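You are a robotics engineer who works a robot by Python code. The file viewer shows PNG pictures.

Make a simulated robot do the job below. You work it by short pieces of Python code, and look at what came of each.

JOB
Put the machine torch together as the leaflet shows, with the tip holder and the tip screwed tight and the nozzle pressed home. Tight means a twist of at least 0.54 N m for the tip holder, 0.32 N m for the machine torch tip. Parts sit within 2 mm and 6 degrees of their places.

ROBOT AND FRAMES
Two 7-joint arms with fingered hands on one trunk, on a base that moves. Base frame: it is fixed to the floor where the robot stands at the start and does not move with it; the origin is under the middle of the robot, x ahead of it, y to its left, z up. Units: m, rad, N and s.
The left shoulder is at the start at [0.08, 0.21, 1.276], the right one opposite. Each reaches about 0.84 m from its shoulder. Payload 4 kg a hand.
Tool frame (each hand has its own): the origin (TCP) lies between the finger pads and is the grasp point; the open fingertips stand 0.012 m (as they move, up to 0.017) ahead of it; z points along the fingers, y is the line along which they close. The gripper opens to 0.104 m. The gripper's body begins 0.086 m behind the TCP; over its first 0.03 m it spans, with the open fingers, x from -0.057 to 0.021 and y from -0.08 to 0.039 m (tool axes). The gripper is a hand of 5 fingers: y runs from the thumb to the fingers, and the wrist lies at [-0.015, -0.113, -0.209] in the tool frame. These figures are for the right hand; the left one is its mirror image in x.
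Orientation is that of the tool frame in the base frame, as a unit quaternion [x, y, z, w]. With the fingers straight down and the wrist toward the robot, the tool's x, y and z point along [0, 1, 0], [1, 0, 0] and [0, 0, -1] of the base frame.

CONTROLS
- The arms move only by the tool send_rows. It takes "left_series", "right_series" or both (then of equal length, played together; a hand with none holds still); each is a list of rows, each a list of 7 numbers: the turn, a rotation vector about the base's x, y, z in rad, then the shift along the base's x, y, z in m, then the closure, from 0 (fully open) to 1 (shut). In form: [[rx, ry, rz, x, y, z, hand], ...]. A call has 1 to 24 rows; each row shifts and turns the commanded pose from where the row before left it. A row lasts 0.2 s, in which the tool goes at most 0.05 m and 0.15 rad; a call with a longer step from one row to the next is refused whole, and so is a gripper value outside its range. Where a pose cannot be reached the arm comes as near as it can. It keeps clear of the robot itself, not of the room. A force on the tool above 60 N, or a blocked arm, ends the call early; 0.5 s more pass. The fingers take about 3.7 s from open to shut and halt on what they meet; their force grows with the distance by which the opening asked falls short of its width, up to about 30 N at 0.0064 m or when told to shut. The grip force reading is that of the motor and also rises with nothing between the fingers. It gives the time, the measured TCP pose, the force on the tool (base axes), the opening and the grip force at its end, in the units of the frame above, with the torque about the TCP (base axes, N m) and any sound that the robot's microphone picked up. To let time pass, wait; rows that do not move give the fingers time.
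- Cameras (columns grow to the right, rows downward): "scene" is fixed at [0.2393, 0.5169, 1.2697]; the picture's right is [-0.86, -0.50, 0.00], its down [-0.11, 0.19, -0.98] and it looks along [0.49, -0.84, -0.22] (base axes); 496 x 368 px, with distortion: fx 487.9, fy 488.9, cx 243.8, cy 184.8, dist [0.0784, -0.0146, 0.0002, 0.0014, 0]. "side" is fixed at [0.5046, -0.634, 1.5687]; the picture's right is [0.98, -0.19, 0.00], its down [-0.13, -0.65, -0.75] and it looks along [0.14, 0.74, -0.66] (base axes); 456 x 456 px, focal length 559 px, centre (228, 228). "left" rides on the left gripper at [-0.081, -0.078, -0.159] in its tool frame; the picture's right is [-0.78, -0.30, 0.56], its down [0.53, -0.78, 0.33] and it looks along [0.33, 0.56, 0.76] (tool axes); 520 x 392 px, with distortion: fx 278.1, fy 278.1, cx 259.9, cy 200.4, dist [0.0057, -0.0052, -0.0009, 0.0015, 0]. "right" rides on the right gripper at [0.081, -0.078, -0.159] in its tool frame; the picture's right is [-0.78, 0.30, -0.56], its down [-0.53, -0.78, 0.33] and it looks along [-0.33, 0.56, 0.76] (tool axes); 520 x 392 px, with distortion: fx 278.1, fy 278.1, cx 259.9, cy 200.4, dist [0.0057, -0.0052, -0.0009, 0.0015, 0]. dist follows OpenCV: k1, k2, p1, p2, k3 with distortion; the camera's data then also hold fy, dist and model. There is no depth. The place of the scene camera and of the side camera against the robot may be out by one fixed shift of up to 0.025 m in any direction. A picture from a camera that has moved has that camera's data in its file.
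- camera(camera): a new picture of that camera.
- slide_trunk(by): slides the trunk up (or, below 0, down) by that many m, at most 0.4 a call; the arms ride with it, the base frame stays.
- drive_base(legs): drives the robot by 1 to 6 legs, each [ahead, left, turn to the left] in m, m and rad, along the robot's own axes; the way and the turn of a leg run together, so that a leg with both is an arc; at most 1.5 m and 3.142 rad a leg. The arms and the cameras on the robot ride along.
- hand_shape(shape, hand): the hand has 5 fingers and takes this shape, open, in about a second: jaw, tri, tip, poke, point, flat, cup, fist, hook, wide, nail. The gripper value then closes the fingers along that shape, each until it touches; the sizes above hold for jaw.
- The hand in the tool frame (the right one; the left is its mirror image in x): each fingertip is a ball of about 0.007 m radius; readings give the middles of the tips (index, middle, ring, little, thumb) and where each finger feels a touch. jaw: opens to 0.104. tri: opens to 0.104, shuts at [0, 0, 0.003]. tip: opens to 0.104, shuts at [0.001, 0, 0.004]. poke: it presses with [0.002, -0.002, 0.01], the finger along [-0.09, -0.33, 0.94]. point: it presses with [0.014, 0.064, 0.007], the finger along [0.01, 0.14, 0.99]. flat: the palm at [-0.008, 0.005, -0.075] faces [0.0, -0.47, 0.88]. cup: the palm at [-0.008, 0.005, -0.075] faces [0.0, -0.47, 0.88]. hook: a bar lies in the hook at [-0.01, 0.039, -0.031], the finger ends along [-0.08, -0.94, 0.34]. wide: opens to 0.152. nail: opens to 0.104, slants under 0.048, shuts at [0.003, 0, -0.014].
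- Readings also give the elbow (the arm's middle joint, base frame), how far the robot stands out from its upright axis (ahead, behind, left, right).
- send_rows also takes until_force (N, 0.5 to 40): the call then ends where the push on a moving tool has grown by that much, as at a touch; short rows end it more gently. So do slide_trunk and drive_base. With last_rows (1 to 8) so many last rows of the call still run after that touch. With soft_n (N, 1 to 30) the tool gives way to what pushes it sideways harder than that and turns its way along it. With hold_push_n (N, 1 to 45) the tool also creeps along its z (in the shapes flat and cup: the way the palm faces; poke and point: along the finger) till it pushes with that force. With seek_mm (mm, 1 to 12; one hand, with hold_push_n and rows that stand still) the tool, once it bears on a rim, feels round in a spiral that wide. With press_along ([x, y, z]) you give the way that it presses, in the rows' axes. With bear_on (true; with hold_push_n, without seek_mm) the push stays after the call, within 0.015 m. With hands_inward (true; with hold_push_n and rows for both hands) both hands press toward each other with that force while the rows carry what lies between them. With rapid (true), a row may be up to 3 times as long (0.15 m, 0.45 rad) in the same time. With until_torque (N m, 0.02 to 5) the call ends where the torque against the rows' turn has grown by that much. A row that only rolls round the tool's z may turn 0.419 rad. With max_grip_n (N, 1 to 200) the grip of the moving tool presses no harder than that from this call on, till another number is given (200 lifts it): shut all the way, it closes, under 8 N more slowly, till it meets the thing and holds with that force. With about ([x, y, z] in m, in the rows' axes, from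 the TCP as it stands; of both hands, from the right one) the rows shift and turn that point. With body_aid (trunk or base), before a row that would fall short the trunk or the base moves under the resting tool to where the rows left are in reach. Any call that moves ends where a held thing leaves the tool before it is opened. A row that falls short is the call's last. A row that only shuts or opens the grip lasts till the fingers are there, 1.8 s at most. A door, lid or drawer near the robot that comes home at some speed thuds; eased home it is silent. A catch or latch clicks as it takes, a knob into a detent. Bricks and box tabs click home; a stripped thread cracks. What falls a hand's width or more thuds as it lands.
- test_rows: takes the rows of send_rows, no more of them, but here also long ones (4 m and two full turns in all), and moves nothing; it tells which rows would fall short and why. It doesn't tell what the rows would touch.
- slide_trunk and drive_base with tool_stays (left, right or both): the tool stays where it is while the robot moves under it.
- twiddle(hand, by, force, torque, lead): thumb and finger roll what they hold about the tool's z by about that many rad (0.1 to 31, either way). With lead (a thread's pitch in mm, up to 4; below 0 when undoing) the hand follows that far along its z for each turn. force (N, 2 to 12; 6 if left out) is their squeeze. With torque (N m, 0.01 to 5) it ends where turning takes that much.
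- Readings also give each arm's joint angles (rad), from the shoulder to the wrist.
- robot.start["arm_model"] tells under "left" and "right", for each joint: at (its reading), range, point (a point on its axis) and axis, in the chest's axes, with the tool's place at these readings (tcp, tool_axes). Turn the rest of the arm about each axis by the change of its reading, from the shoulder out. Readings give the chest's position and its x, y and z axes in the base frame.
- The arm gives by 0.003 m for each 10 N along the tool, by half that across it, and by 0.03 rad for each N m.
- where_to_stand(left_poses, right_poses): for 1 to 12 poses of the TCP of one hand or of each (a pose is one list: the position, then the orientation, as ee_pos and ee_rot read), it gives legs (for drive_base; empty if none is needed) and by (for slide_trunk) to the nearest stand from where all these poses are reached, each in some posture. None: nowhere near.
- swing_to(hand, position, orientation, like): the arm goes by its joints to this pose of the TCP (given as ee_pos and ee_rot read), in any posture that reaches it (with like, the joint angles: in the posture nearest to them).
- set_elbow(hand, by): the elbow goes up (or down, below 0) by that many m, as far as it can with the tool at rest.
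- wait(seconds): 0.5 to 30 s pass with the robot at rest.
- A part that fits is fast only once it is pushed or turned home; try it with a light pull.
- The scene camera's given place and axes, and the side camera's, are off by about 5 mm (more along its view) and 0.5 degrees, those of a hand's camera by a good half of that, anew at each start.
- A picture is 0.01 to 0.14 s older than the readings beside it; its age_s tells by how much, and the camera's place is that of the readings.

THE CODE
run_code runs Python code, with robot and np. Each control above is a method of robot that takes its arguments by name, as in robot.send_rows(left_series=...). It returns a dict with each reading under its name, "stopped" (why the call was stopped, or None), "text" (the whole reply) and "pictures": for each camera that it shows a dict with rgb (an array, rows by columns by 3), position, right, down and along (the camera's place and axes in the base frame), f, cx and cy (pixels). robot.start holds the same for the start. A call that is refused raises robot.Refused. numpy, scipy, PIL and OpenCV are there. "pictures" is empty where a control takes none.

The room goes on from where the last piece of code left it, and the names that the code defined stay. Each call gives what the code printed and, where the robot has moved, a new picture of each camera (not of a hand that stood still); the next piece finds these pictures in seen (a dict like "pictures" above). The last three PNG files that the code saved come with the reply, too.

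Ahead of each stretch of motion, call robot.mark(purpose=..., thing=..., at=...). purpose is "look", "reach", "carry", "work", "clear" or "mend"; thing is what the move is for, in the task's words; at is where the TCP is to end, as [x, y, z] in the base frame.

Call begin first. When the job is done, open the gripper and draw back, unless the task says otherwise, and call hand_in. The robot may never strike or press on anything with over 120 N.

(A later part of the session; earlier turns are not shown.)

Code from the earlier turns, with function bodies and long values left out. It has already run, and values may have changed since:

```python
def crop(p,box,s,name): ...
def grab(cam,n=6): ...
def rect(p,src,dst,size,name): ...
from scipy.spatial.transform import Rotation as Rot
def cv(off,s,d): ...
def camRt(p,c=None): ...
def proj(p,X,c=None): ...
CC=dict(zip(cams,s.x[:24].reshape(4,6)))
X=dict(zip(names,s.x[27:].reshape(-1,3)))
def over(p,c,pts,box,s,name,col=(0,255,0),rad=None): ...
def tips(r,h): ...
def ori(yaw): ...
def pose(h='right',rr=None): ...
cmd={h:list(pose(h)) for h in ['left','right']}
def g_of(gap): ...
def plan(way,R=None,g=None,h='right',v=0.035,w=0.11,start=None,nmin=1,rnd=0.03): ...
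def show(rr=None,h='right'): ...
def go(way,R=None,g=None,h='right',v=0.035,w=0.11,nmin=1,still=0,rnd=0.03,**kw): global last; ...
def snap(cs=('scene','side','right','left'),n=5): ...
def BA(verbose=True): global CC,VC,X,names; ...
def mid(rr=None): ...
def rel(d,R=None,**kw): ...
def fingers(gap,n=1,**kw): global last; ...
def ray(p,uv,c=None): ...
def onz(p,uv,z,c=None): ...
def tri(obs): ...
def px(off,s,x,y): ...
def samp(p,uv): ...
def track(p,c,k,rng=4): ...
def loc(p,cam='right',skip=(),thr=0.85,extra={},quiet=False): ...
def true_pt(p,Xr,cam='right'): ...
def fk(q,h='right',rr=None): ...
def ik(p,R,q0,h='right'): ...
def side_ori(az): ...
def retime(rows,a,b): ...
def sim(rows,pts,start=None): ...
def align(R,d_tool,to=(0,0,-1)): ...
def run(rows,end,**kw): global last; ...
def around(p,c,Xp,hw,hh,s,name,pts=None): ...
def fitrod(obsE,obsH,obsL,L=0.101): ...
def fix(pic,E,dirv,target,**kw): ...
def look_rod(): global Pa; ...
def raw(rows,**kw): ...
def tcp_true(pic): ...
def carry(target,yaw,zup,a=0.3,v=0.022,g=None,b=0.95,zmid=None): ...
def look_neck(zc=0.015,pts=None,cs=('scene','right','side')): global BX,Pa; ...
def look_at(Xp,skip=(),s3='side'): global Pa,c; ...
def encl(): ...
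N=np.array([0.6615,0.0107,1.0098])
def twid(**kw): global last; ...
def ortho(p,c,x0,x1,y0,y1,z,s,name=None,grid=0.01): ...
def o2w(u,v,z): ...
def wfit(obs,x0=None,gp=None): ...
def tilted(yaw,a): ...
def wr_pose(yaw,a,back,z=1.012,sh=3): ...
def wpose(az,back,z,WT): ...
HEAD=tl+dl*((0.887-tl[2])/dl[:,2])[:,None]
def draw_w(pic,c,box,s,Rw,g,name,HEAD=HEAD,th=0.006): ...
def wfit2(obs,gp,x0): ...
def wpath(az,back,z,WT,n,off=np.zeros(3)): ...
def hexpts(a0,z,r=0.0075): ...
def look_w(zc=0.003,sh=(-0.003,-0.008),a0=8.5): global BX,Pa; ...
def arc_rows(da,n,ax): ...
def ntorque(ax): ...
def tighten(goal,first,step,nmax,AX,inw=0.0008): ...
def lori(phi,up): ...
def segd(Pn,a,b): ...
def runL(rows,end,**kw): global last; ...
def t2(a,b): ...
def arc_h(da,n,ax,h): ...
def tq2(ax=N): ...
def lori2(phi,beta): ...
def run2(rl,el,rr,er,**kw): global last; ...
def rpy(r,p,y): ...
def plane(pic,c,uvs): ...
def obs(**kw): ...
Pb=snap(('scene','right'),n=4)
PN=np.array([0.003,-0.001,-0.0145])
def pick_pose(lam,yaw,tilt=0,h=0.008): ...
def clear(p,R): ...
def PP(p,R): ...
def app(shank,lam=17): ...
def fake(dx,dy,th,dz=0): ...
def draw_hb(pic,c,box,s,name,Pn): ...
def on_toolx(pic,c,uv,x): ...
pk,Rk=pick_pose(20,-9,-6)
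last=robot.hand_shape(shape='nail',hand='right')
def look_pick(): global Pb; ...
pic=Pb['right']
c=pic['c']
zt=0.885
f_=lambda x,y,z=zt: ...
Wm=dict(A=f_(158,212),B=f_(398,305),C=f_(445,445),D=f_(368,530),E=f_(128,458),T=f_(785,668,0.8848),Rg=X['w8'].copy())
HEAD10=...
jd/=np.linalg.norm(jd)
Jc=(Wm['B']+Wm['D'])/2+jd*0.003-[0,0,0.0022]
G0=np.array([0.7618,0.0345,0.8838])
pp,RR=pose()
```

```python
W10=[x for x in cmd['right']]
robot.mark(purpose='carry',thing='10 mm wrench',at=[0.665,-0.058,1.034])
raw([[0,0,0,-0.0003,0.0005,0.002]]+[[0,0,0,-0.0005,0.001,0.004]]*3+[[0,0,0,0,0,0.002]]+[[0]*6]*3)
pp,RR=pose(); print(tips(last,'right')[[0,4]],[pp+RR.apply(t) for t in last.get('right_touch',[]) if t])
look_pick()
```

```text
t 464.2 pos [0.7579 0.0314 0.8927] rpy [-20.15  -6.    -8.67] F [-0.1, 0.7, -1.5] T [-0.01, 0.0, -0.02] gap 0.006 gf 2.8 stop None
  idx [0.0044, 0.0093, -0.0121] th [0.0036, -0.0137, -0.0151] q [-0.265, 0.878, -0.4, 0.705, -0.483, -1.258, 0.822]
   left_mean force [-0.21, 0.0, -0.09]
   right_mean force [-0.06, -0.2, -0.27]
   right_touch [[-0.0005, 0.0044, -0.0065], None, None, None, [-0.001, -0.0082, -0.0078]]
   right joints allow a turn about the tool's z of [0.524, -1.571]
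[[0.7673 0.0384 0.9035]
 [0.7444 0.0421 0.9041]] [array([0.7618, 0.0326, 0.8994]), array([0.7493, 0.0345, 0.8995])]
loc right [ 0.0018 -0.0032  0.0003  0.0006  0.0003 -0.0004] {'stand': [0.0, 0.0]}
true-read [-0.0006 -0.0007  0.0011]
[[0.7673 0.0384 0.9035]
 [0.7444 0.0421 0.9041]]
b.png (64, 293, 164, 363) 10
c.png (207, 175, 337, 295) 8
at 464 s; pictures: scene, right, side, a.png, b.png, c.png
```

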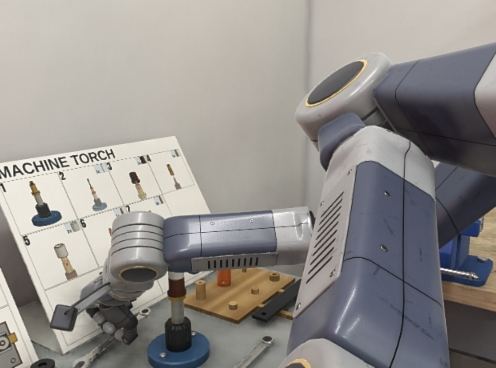

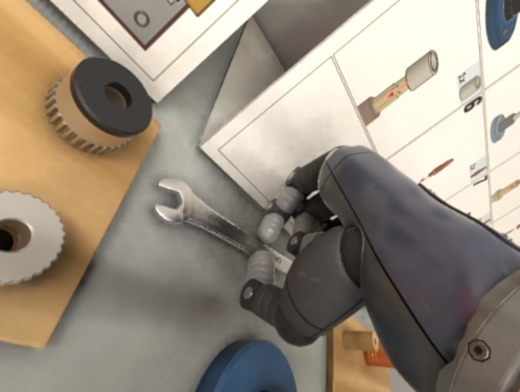

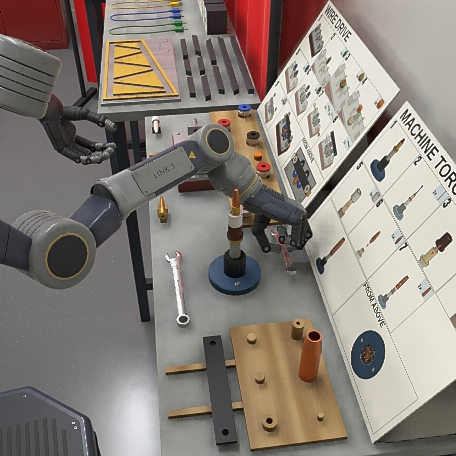

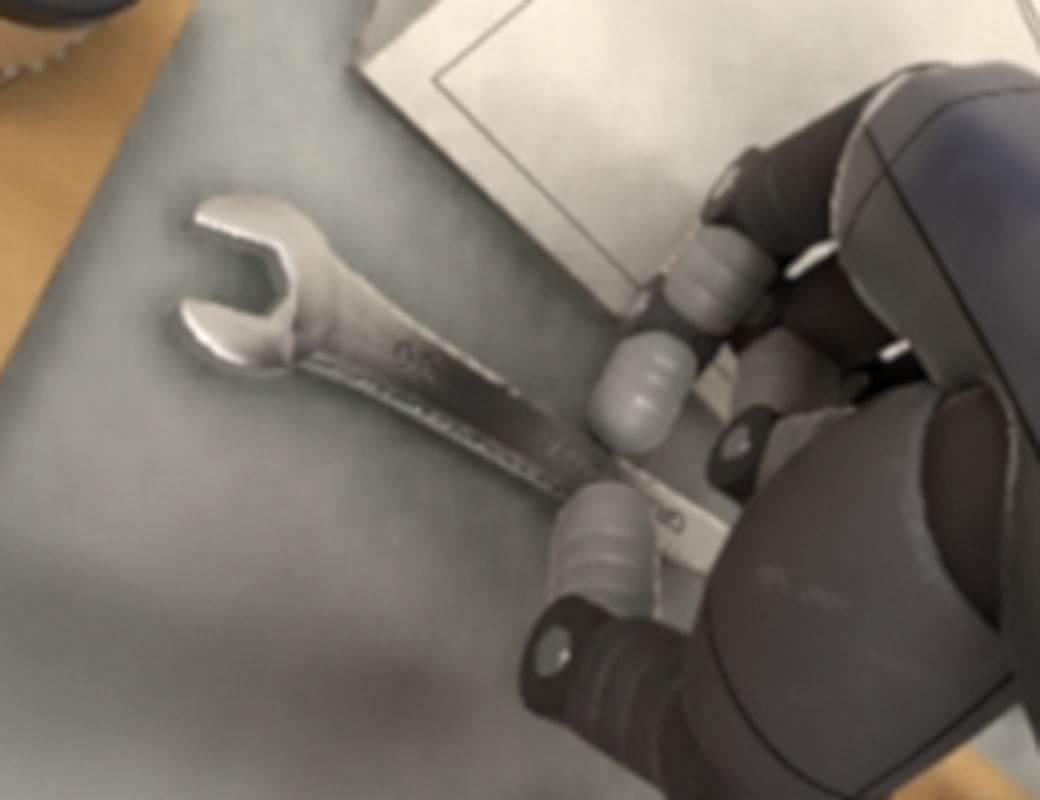

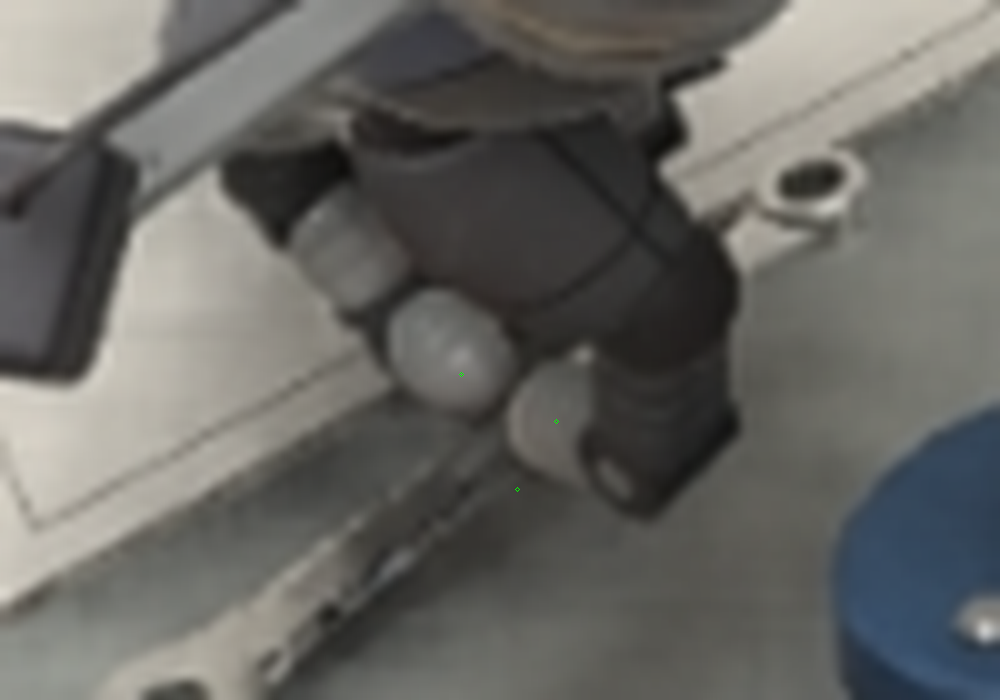

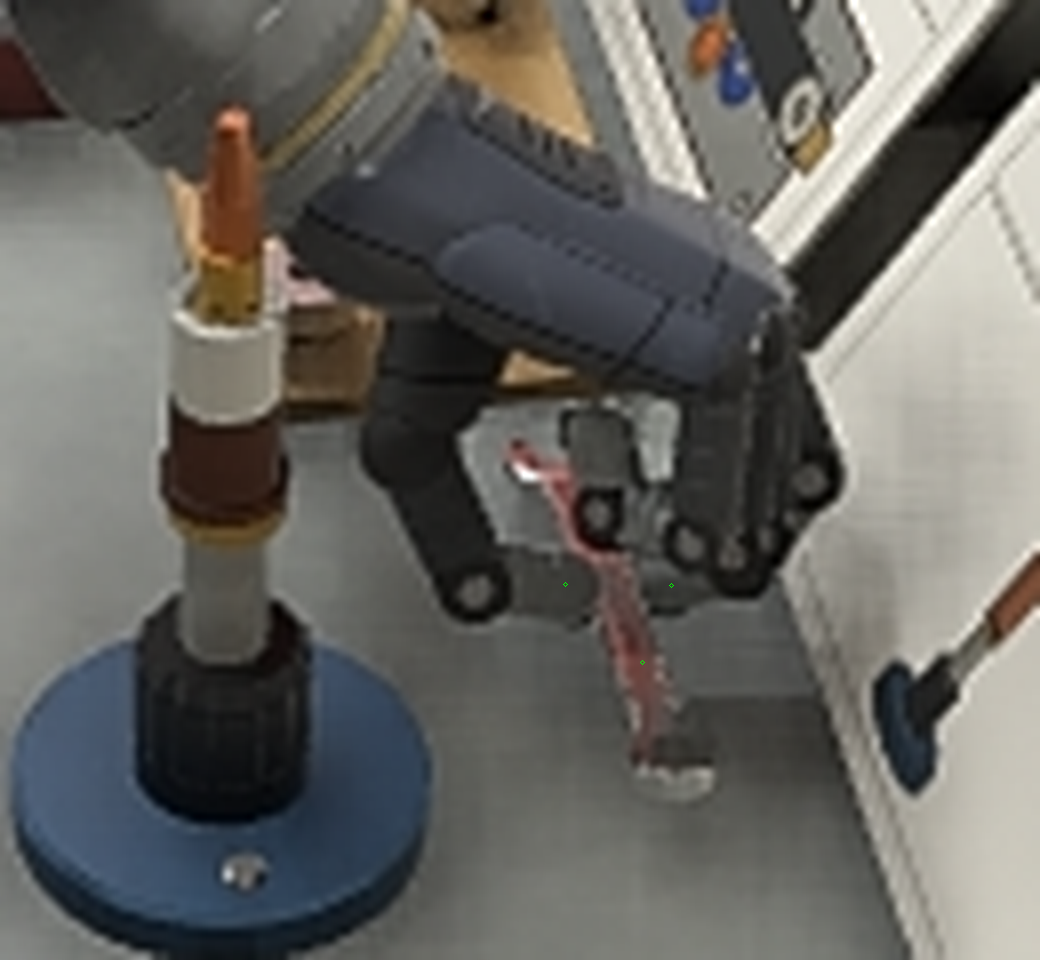

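```python
pp,RR=pose(); pic=Pb['right']
o1=cv((110,130),4,dict(A=(193,216),B=(275,248),C=(291,289),D=(268,318),E=(185,298),T=(412,362)))
Rw,J,g_=wfit2([(pic,pic['c'],o1),(Pb['scene'],CC['scene'],dict(Rg=px((64,293),10,812,181)))],pp+RR.apply([0.001,-0.002,-0.008]),[0,0,0])
WT=dict(n=RR.inv().apply(Rw.apply([0,0,1])),J=RR.inv().apply(J-tcp_true(pic)),d=RR.inv().apply(Rw.apply(jd))); print(WT,Rw.as_euler('xyz',degrees=True),'jaw tip bottom z',(Rw.apply(np.array([Wm['A'],Wm['E']])-[0,0,0.0045]-G0)+g_)[:,2])
draw_w(pic,pic['c'],(145,165,235,240),11,Rw,g_,'a.png',HEAD=HEAD10,th=0.0043)
draw_w(Pb['scene'],CC['scene'],(60,330,120,368),16,Rw,g_,'b.png',HEAD=HEAD10,th=0.0043)
```

```text
[ 0.4  1.   0.2 -0.8  0.7  1.  -0.7  0.2 -0.1 -1.1 -0.2  0.2 -0.6 -0.2  0.   2.2 -1.1]
grip pt [0.7558 0.0399 0.8973] jaw [0.76   0.1034 0.8847] az 100.8223419126153 normal [-0.0083  0.1805  0.9835]
{'n': array([-0.172 ,  0.0675, -0.9828]), 'J': array([ 0.0707, -0.0091, -0.0172]), 'd': array([ 0.9202, -0.3451, -0.1848])} [-10.3772  -0.8164  -1.8016] jaw tip bottom z [0.8807 0.8811]
at 464 s; pictures: a.png, b.png
```

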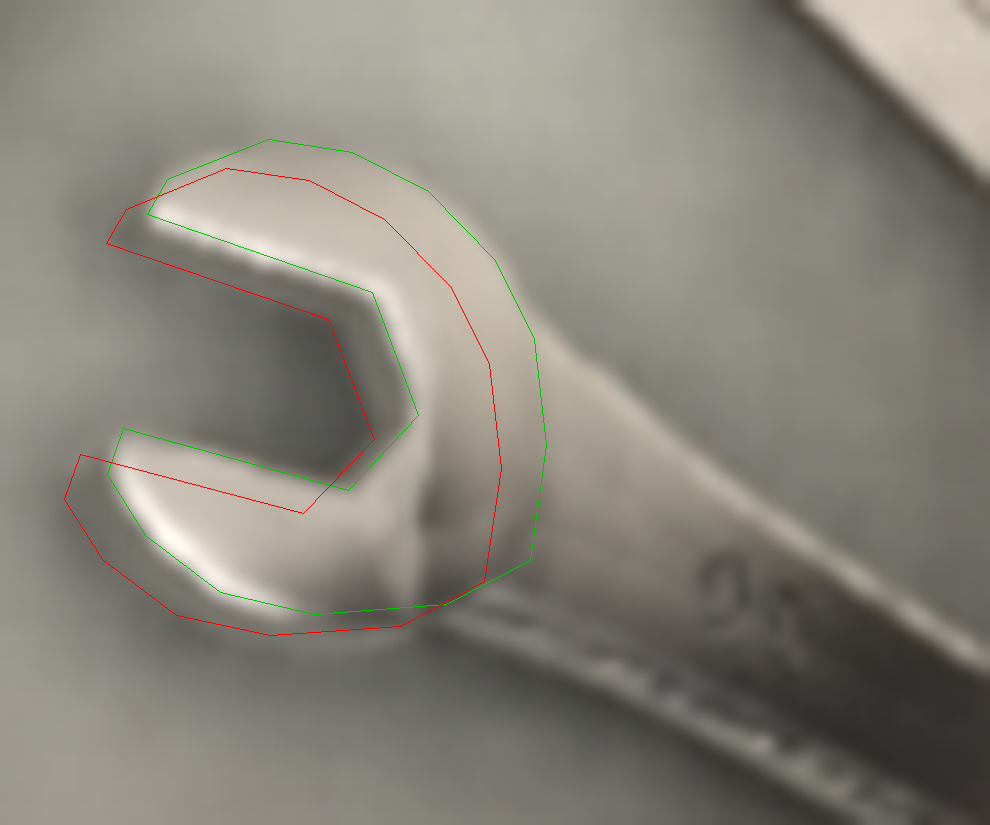

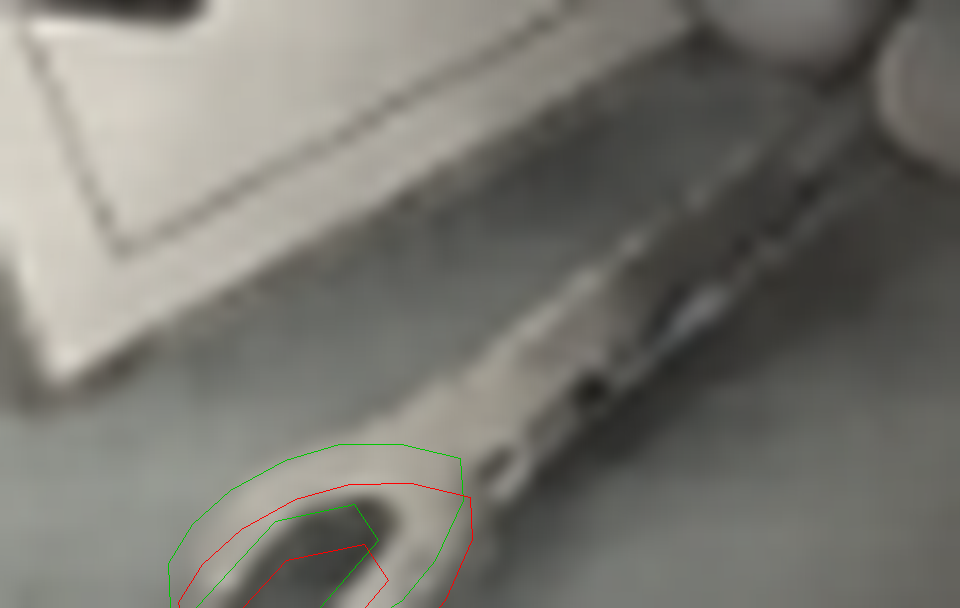

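```python
raw([[0]*6]+[[0,0,0,0,0.0015,0.004]]*6+[[0,0,0,0,0.0005,0.002]]+[[0]*6]*2,max_grip_n=8)
pp,RR=pose(); print(tips(last,'right')[[0,4]],[pp+RR.apply(t) for t in last.get('right_touch',[]) if t])
look_pick()
```

```text
t 465.9 pos [0.7584 0.0381 0.9151] rpy [-20.15  -6.18  -8.72] F [-0.8, 0.6, -0.1] T [-0.01, -0.01, 0.0] gap 0.0 gf 0.3 stop stopped in row 7 (right hand): the held thing left the tool; the commanded pose is now the measured one
  idx [0.0042, 0.0049, -0.0133] th [0.0032, -0.0088, -0.0146] q [-0.274, 0.901, -0.393, 0.744, -0.475, -1.312, 0.789]
   right joints allow a turn about the tool's z of [0.524, -1.571]
   stopped in row 7 (right hand) the held thing left the tool; the commanded pose is now the measured one
[[0.7633 0.046  0.9266]
 [0.7496 0.0476 0.9267]] []
loc right [ 0.0031 -0.0018  0.0001  0.0004  0.0005 -0.0003] {'stand': [0.0, 0.0]}
true-read [-0.001  -0.0006  0.0006]
[[0.7633 0.046  0.9266]
 [0.7496 0.0476 0.9267]]
b.png (64, 293, 164, 363) 10
c.png (207, 175, 337, 295) 8
at 466 s; pictures: scene, right, side, a.png, b.png, c.png
```

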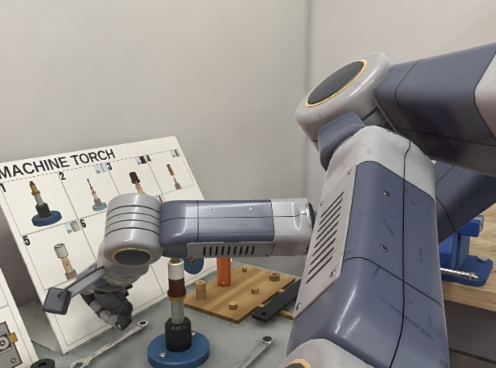

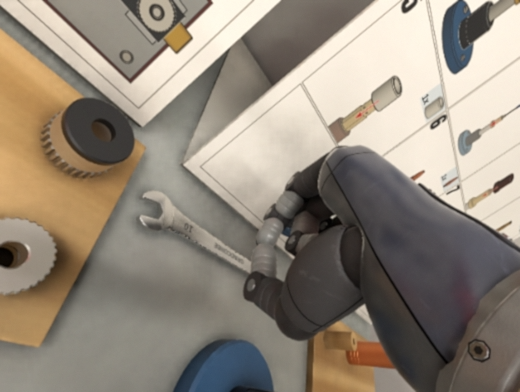

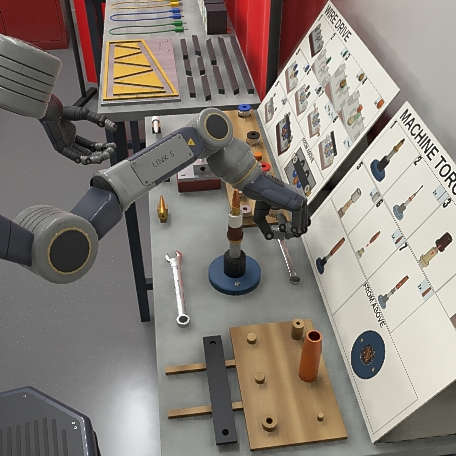

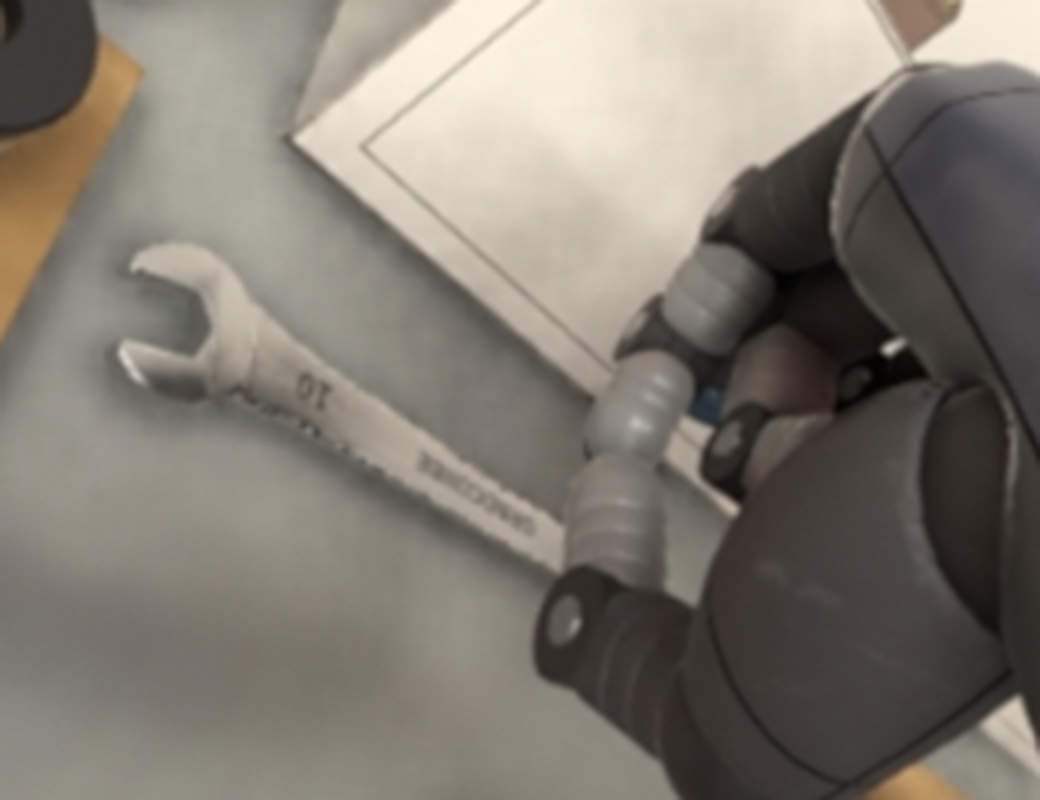

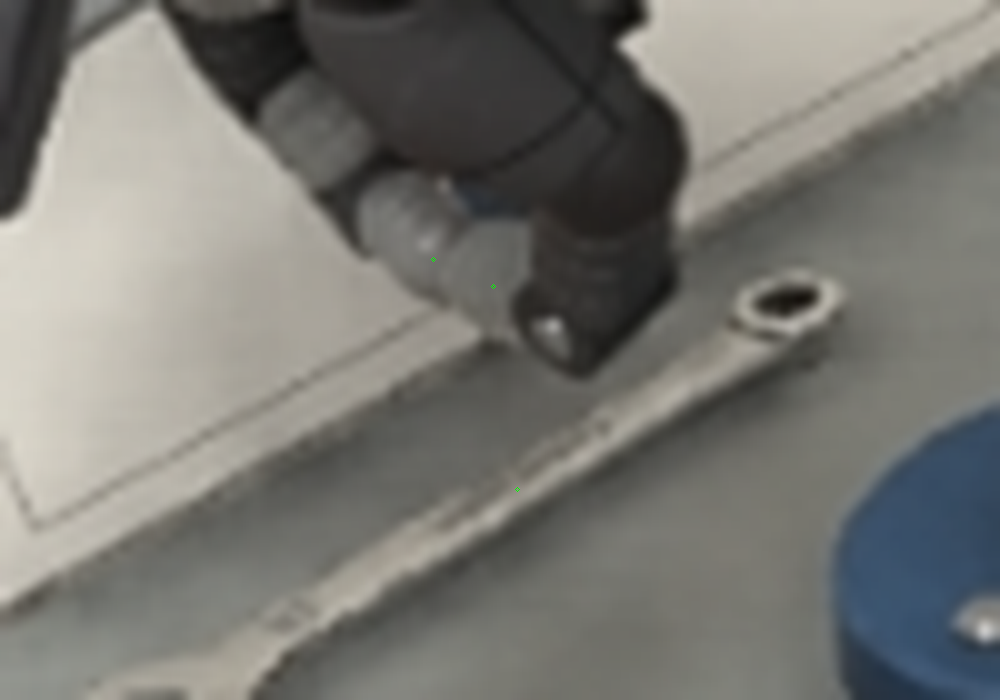

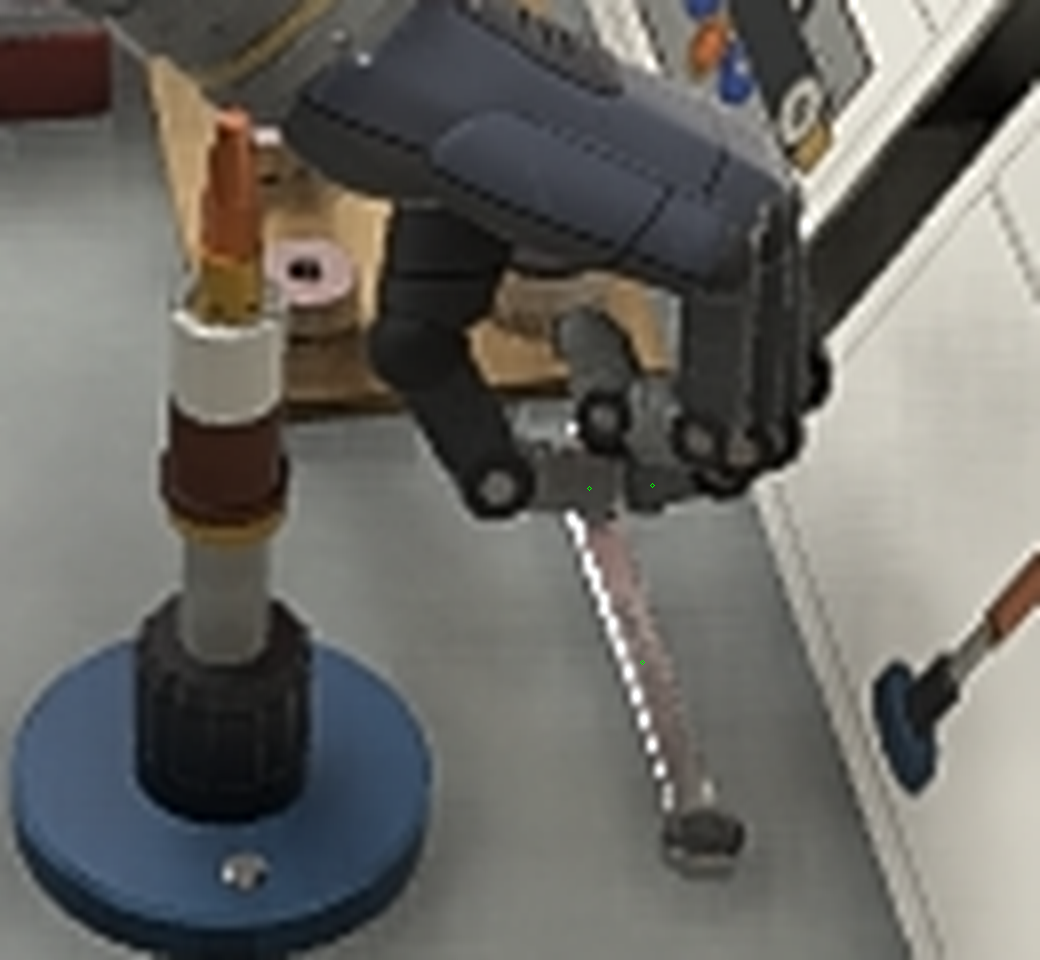

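```python
pic=Pb['right']
o1=cv((110,130),4,dict(A=(130,266),B=(199,289),C=(213,331),D=(194,357),E=(122,340),T=(313,392)))
Rw,J,g_=wfit2([(pic,pic['c'],o1),(Pb['scene'],CC['scene'],dict(Rg=px((64,293),10,786,301)))],G0+[0,0.004,0],[0,0,0])
print(Rw.as_euler('xyz',degrees=True),'ring',Rw.apply(Wm['Rg']-G0)+g_)
th=np.radians(np.arange(0,360,10))
pts=[np.r_[0.661+r*np.cos(a),0.0107+r*np.sin(a),z] for a in th for r,z in ((0.042,0.8805),(0.0405,0.8955),(0.019,0.8955))]
over(Pb['side'],CC['side'],pts,(200,245,270,305),14,'a.png'); over(Pb['scene'],CC['scene'],pts,(140,310,220,368),12,'b.png')
for az in (56,52,48):
    uu=np.array([np.cos(np.radians(az)),np.sin(np.radians(az)),0]); rg=np.r_[N[:2]+0.032*np.array([np.cos(np.radians(az-68)),np.sin(np.radians(az-68))]),0]
    R=rpy(-7,0,az-90); gp=rg+uu*0.0625+[0,0,0.891]; a,b=clear(gp-R.apply([0,0,0.0035]),R); print(az,rg,rg+uu*0.125,gp,a[:6].round(3),b.min())
```

```text
[ 0.3  0.2  0.3  0.6  0.3 -0.1 -1.1 -0.1  0.5 -0.4 -0.3 -0.1 -0.3 -0.2 -0.1  0.6  0.3]
grip pt [0.7616 0.0397 0.8844] jaw [0.7628 0.1046 0.8839] az 103.34121494906627 normal [ 0.0037 -0.0081  1.    ]
[0.469  0.2048 0.7771] ring [ 0.7576 -0.0203  0.8898]
56 [0.6928 0.004  0.    ] [0.7627 0.1077 0.    ] [0.7278 0.0559 0.891 ] [0.064 0.041 0.023 0.017 0.061 0.059] 0.04196112579594419
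52 [0.6923 0.0019 0.    ] [0.7692 0.1004 0.    ] [0.7307 0.0511 0.891 ] [0.064 0.041 0.023 0.017 0.061 0.059] 0.04011692173604228
48 [ 0.6916 -0.0002  0.    ] [0.7752 0.0926 0.    ] [0.7334 0.0462 0.891 ] [0.064 0.041 0.023 0.017 0.061 0.059] 0.03872581276931671
at 466 s; pictures: a.png, b.png
```

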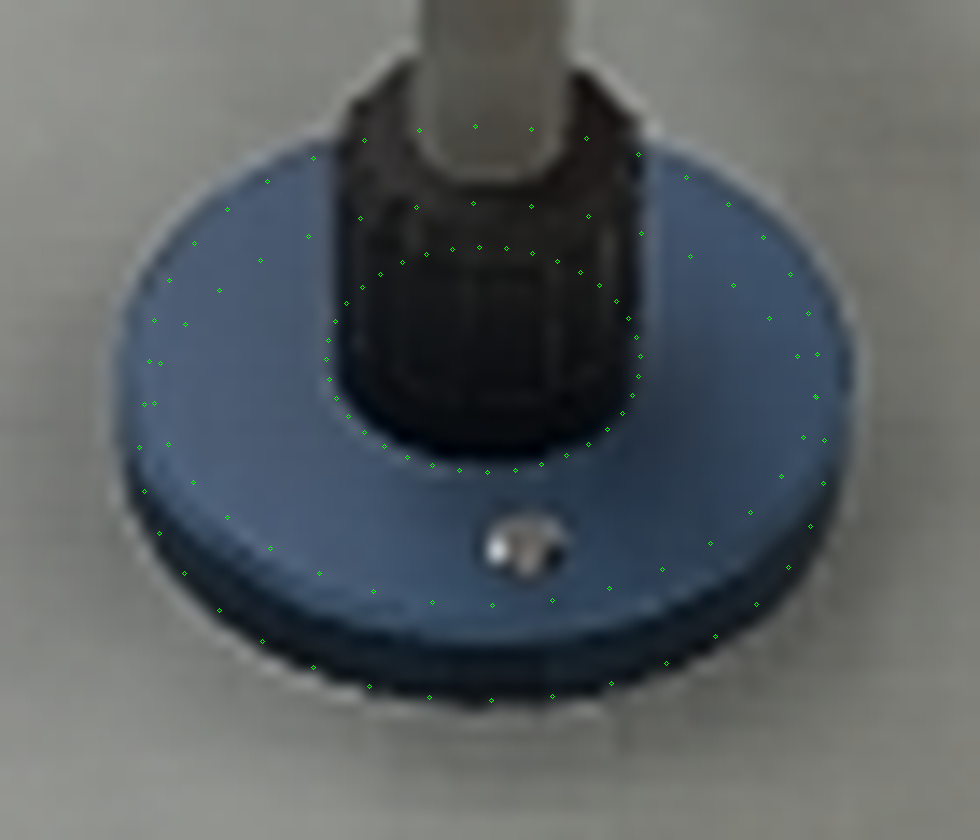

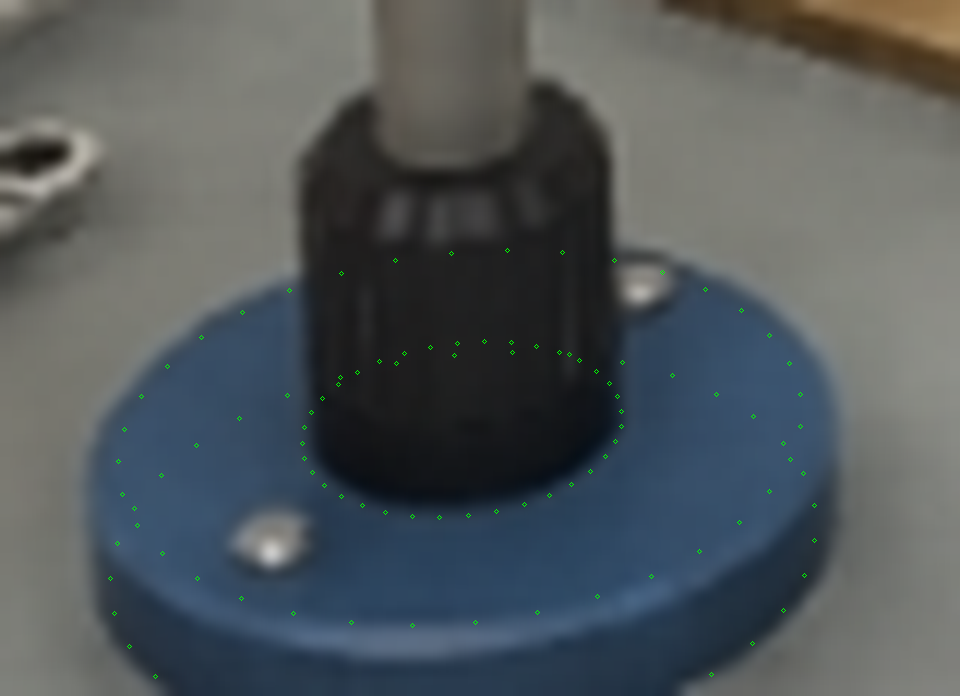

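```python
robot.mark(purpose='mend',thing='10 mm wrench',at=[0.727,0.043,0.884])
go([[0.7605,0.0285,0.895],[0.7608,0.0285,0.881]],Rk,g=g_of(0.0185),v=0.007,until_force=3)
tp=tips(last,'right')[[0,4]]; print(tp); assert tp[0,0]>0.7742 and tp[1,0]<0.747
raw([[0]*6]*5,hold_push_n=3,press_along=[0,0,-1])
assert pose()[0][2]<0.878
raw([[0]*6+[1.0]]*7,hold_push_n=3,press_along=[0,0,-1],max_grip_n=6)
pp,RR=pose(); print(tips(last,'right')[[0,4]],[pp+RR.apply(t) for t in last['right_touch'] if t])
look_pick()
```

```text
t 468.0 pos [0.7608 0.0294 0.8806] rpy [-20.24  -6.1   -8.73] F [-0.1, -0.3, 0.4] T [-0.01, -0.01, -0.03] gap 0.0179 gf 0.0 stop None
  idx [0.0031, 0.0169, -0.0126] th [0.0021, -0.0161, -0.0148] q [-0.267, 0.878, -0.398, 0.667, -0.49, -1.225, 0.84]
   right joints allow a turn about the tool's z of [0.349, -1.571]
[[0.7774 0.0342 0.8931]
 [0.7447 0.0391 0.892 ]]
t 469.4 pos [0.7604 0.0288 0.8766] rpy [-20.31  -6.19  -8.71] F [0.5, -1.3, 2.9] T [0.05, 0.04, 0.03] gap 0.0181 gf 0.0 stop None
  idx [0.0031, 0.0169, -0.0126] th [0.0023, -0.0159, -0.0171] q [-0.271, 0.881, -0.398, 0.648, -0.492, -1.211, 0.85]
   left_mean force [0.02, 0.04, 0.01]
   right_mean force [0.08, -0.1, 1.29]
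   right_touch [None, None, None, None, [0.0074, -0.0206, -0.0084]]
   right joints allow a turn about the tool's z of [0.349, -1.571]
t 471.7 pos [0.7602 0.0287 0.8764] rpy [-20.06  -5.97  -9.  ] F [-0.5, -0.1, 2.3] T [0.02, -0.01, 0.01] gap 0.007 gf 6.1 stop None
  idx [0.0033, 0.0101, -0.0131] th [0.0037, -0.0127, -0.0155] q [-0.271, 0.883, -0.396, 0.646, -0.492, -1.213, 0.853]
   left_mean force [-0.06, 0.02, -0.16]
   right_mean force [0.07, -0.1, 2.9]
   right_touch [[0.0002, 0.0051, -0.0083], None, None, None, [0.0041, -0.0072, -0.0098]]
   right joints allow a turn about the tool's z of [0.349, -1.571]
[[0.7702 0.0348 0.8886]
 [0.7477 0.0396 0.8883]] [array([0.7649, 0.031 , 0.8846]), array([0.7535, 0.0371, 0.8834])]
no marks
true-read [0. 0. 0.]
[[0.7702 0.0348 0.8886]
 [0.7477 0.0396 0.8883]]
b.png (64, 293, 164, 363) 10
c.png (207, 175, 337, 295) 8
at 472 s; pictures: scene, right, side, a.png, b.png, c.png
```

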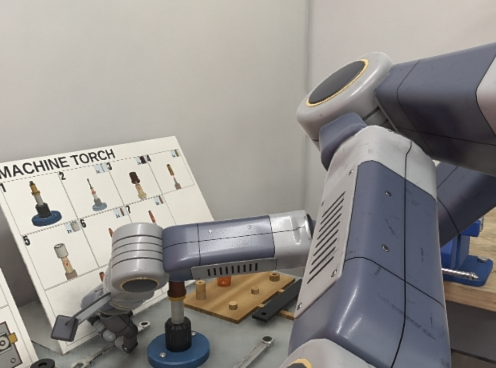

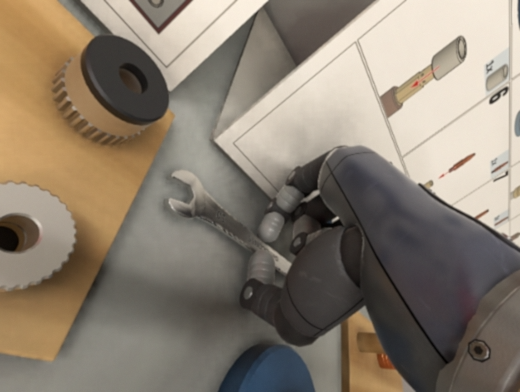

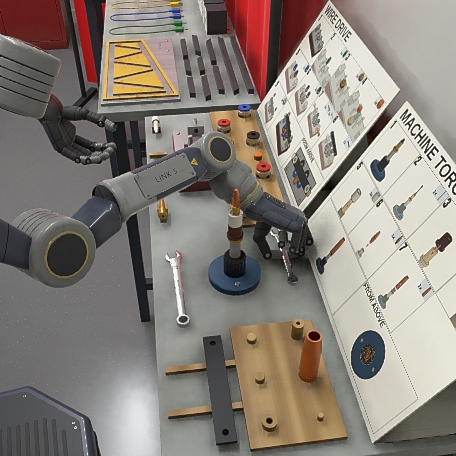

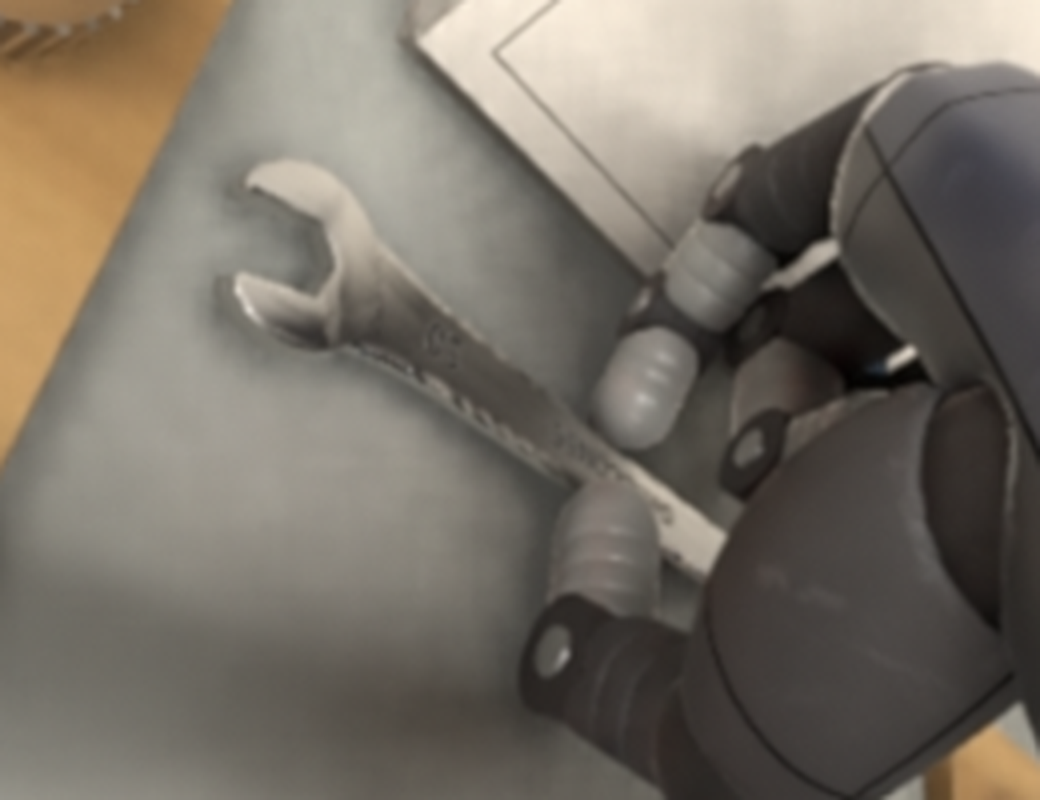

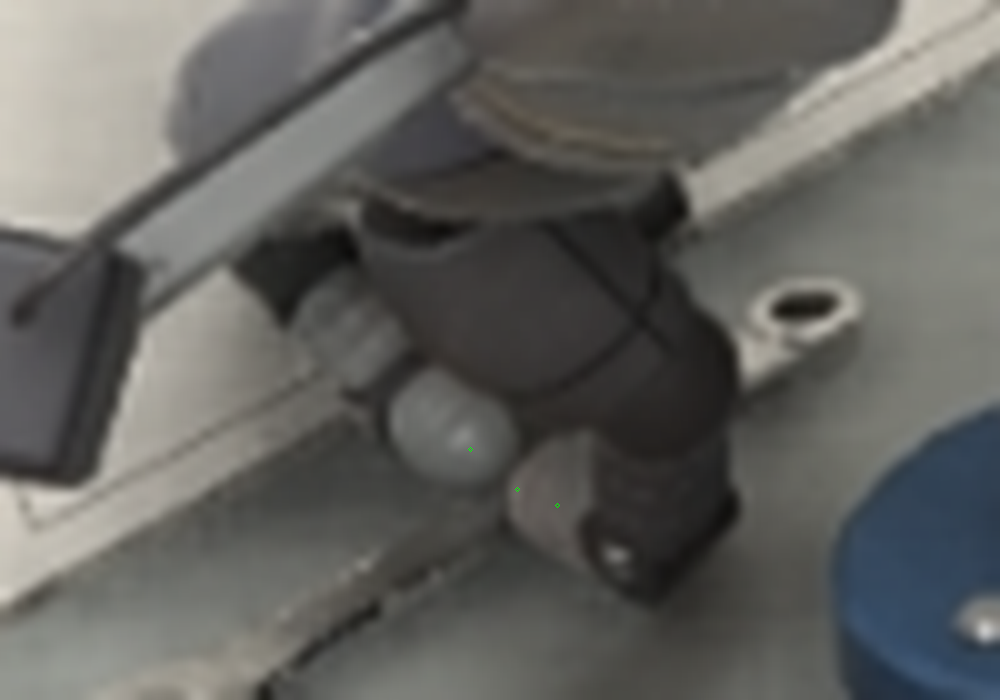

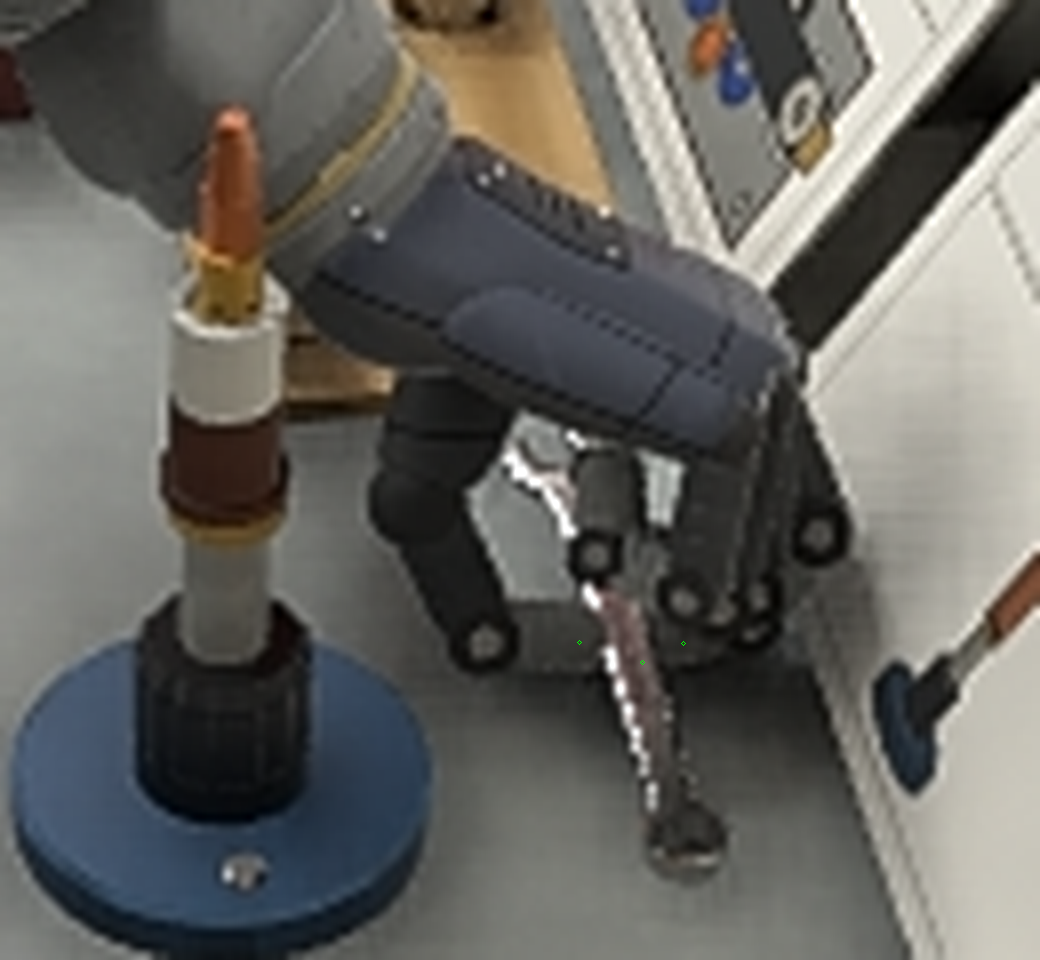

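```python
def pinch_rows(way,R1,n,PN=PN):
    p0,Ra=cmd['right']; g0=p0+Ra.apply(PN)
    rows,_=plan(way,R1,start=(g0,Ra),v=1,w=1,nmin=n,rnd=0.008); out=[]; R_=Ra; g=g0; p=p0; cl=[]
    for r_ in rows:
        R_=Rot.from_rotvec(r_[:3])*R_; g=g+r_[3:6]; q=g-R_.apply(PN); out.append(list(map(float,np.r_[r_[:3],q-p,r_[6]]))); p=q; cl.append(clear(p,R_)[0].min())
    print('clear',np.round(cl,3)); return out,[p,R_]
g0=cmd['right'][0]+cmd['right'][1].apply(PN); print(g0)
rows,end=pinch_rows([g0+[-0.019,0.005,-0.0003]],rpy(-11,-3,-29),8)
t_=robot.test_rows(right_series=rows)['text']; assert t_.startswith('every'),t_
raw(rows,hold_push_n=2,press_along=[0,0,-1])
pp,RR=pose(); print(tips(last,'right')[[0,4]],[pp+RR.apply(t) for t in last.get('right_touch',[]) if t])
G10=np.array([0.735,0.04,0.8805]); look_pick()
```

```text
[0.7591 0.0368 0.8888]
clear [0.011 0.011 0.011 0.01  0.01  0.01  0.011 0.011]
t 473.8 pos [0.7396 0.0374 0.8746] rpy [-10.88  -3.32 -28.98] F [0.4, -0.9, 2.1] T [-0.03, 0.0, 0.03] gap 0.0065 gf 6.0 stop None
  idx [0.0032, 0.0087, -0.0129] th [0.0036, -0.0133, -0.0155] q [-0.325, 0.927, -0.304, 0.593, -0.478, -1.365, 1.154]
   right_touch [[-0.0003, 0.0038, -0.0085], None, None, None, [0.004, -0.0082, -0.0089]]
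   right joints allow a turn about the tool's z of [0.349, -1.92]
[[0.7493 0.0384 0.8871]
 [0.7304 0.0499 0.8883]] [array([0.7431, 0.0369, 0.8832]), array([0.7348, 0.0465, 0.8821])]
no marks
true-read [0. 0. 0.]
[[0.7493 0.0384 0.8871]
 [0.7304 0.0499 0.8883]]
b.png (74, 299, 174, 369) 10
c.png (191, 175, 321, 295) 8
at 474 s; pictures: scene, right, side, a.png, b.png, c.png
```

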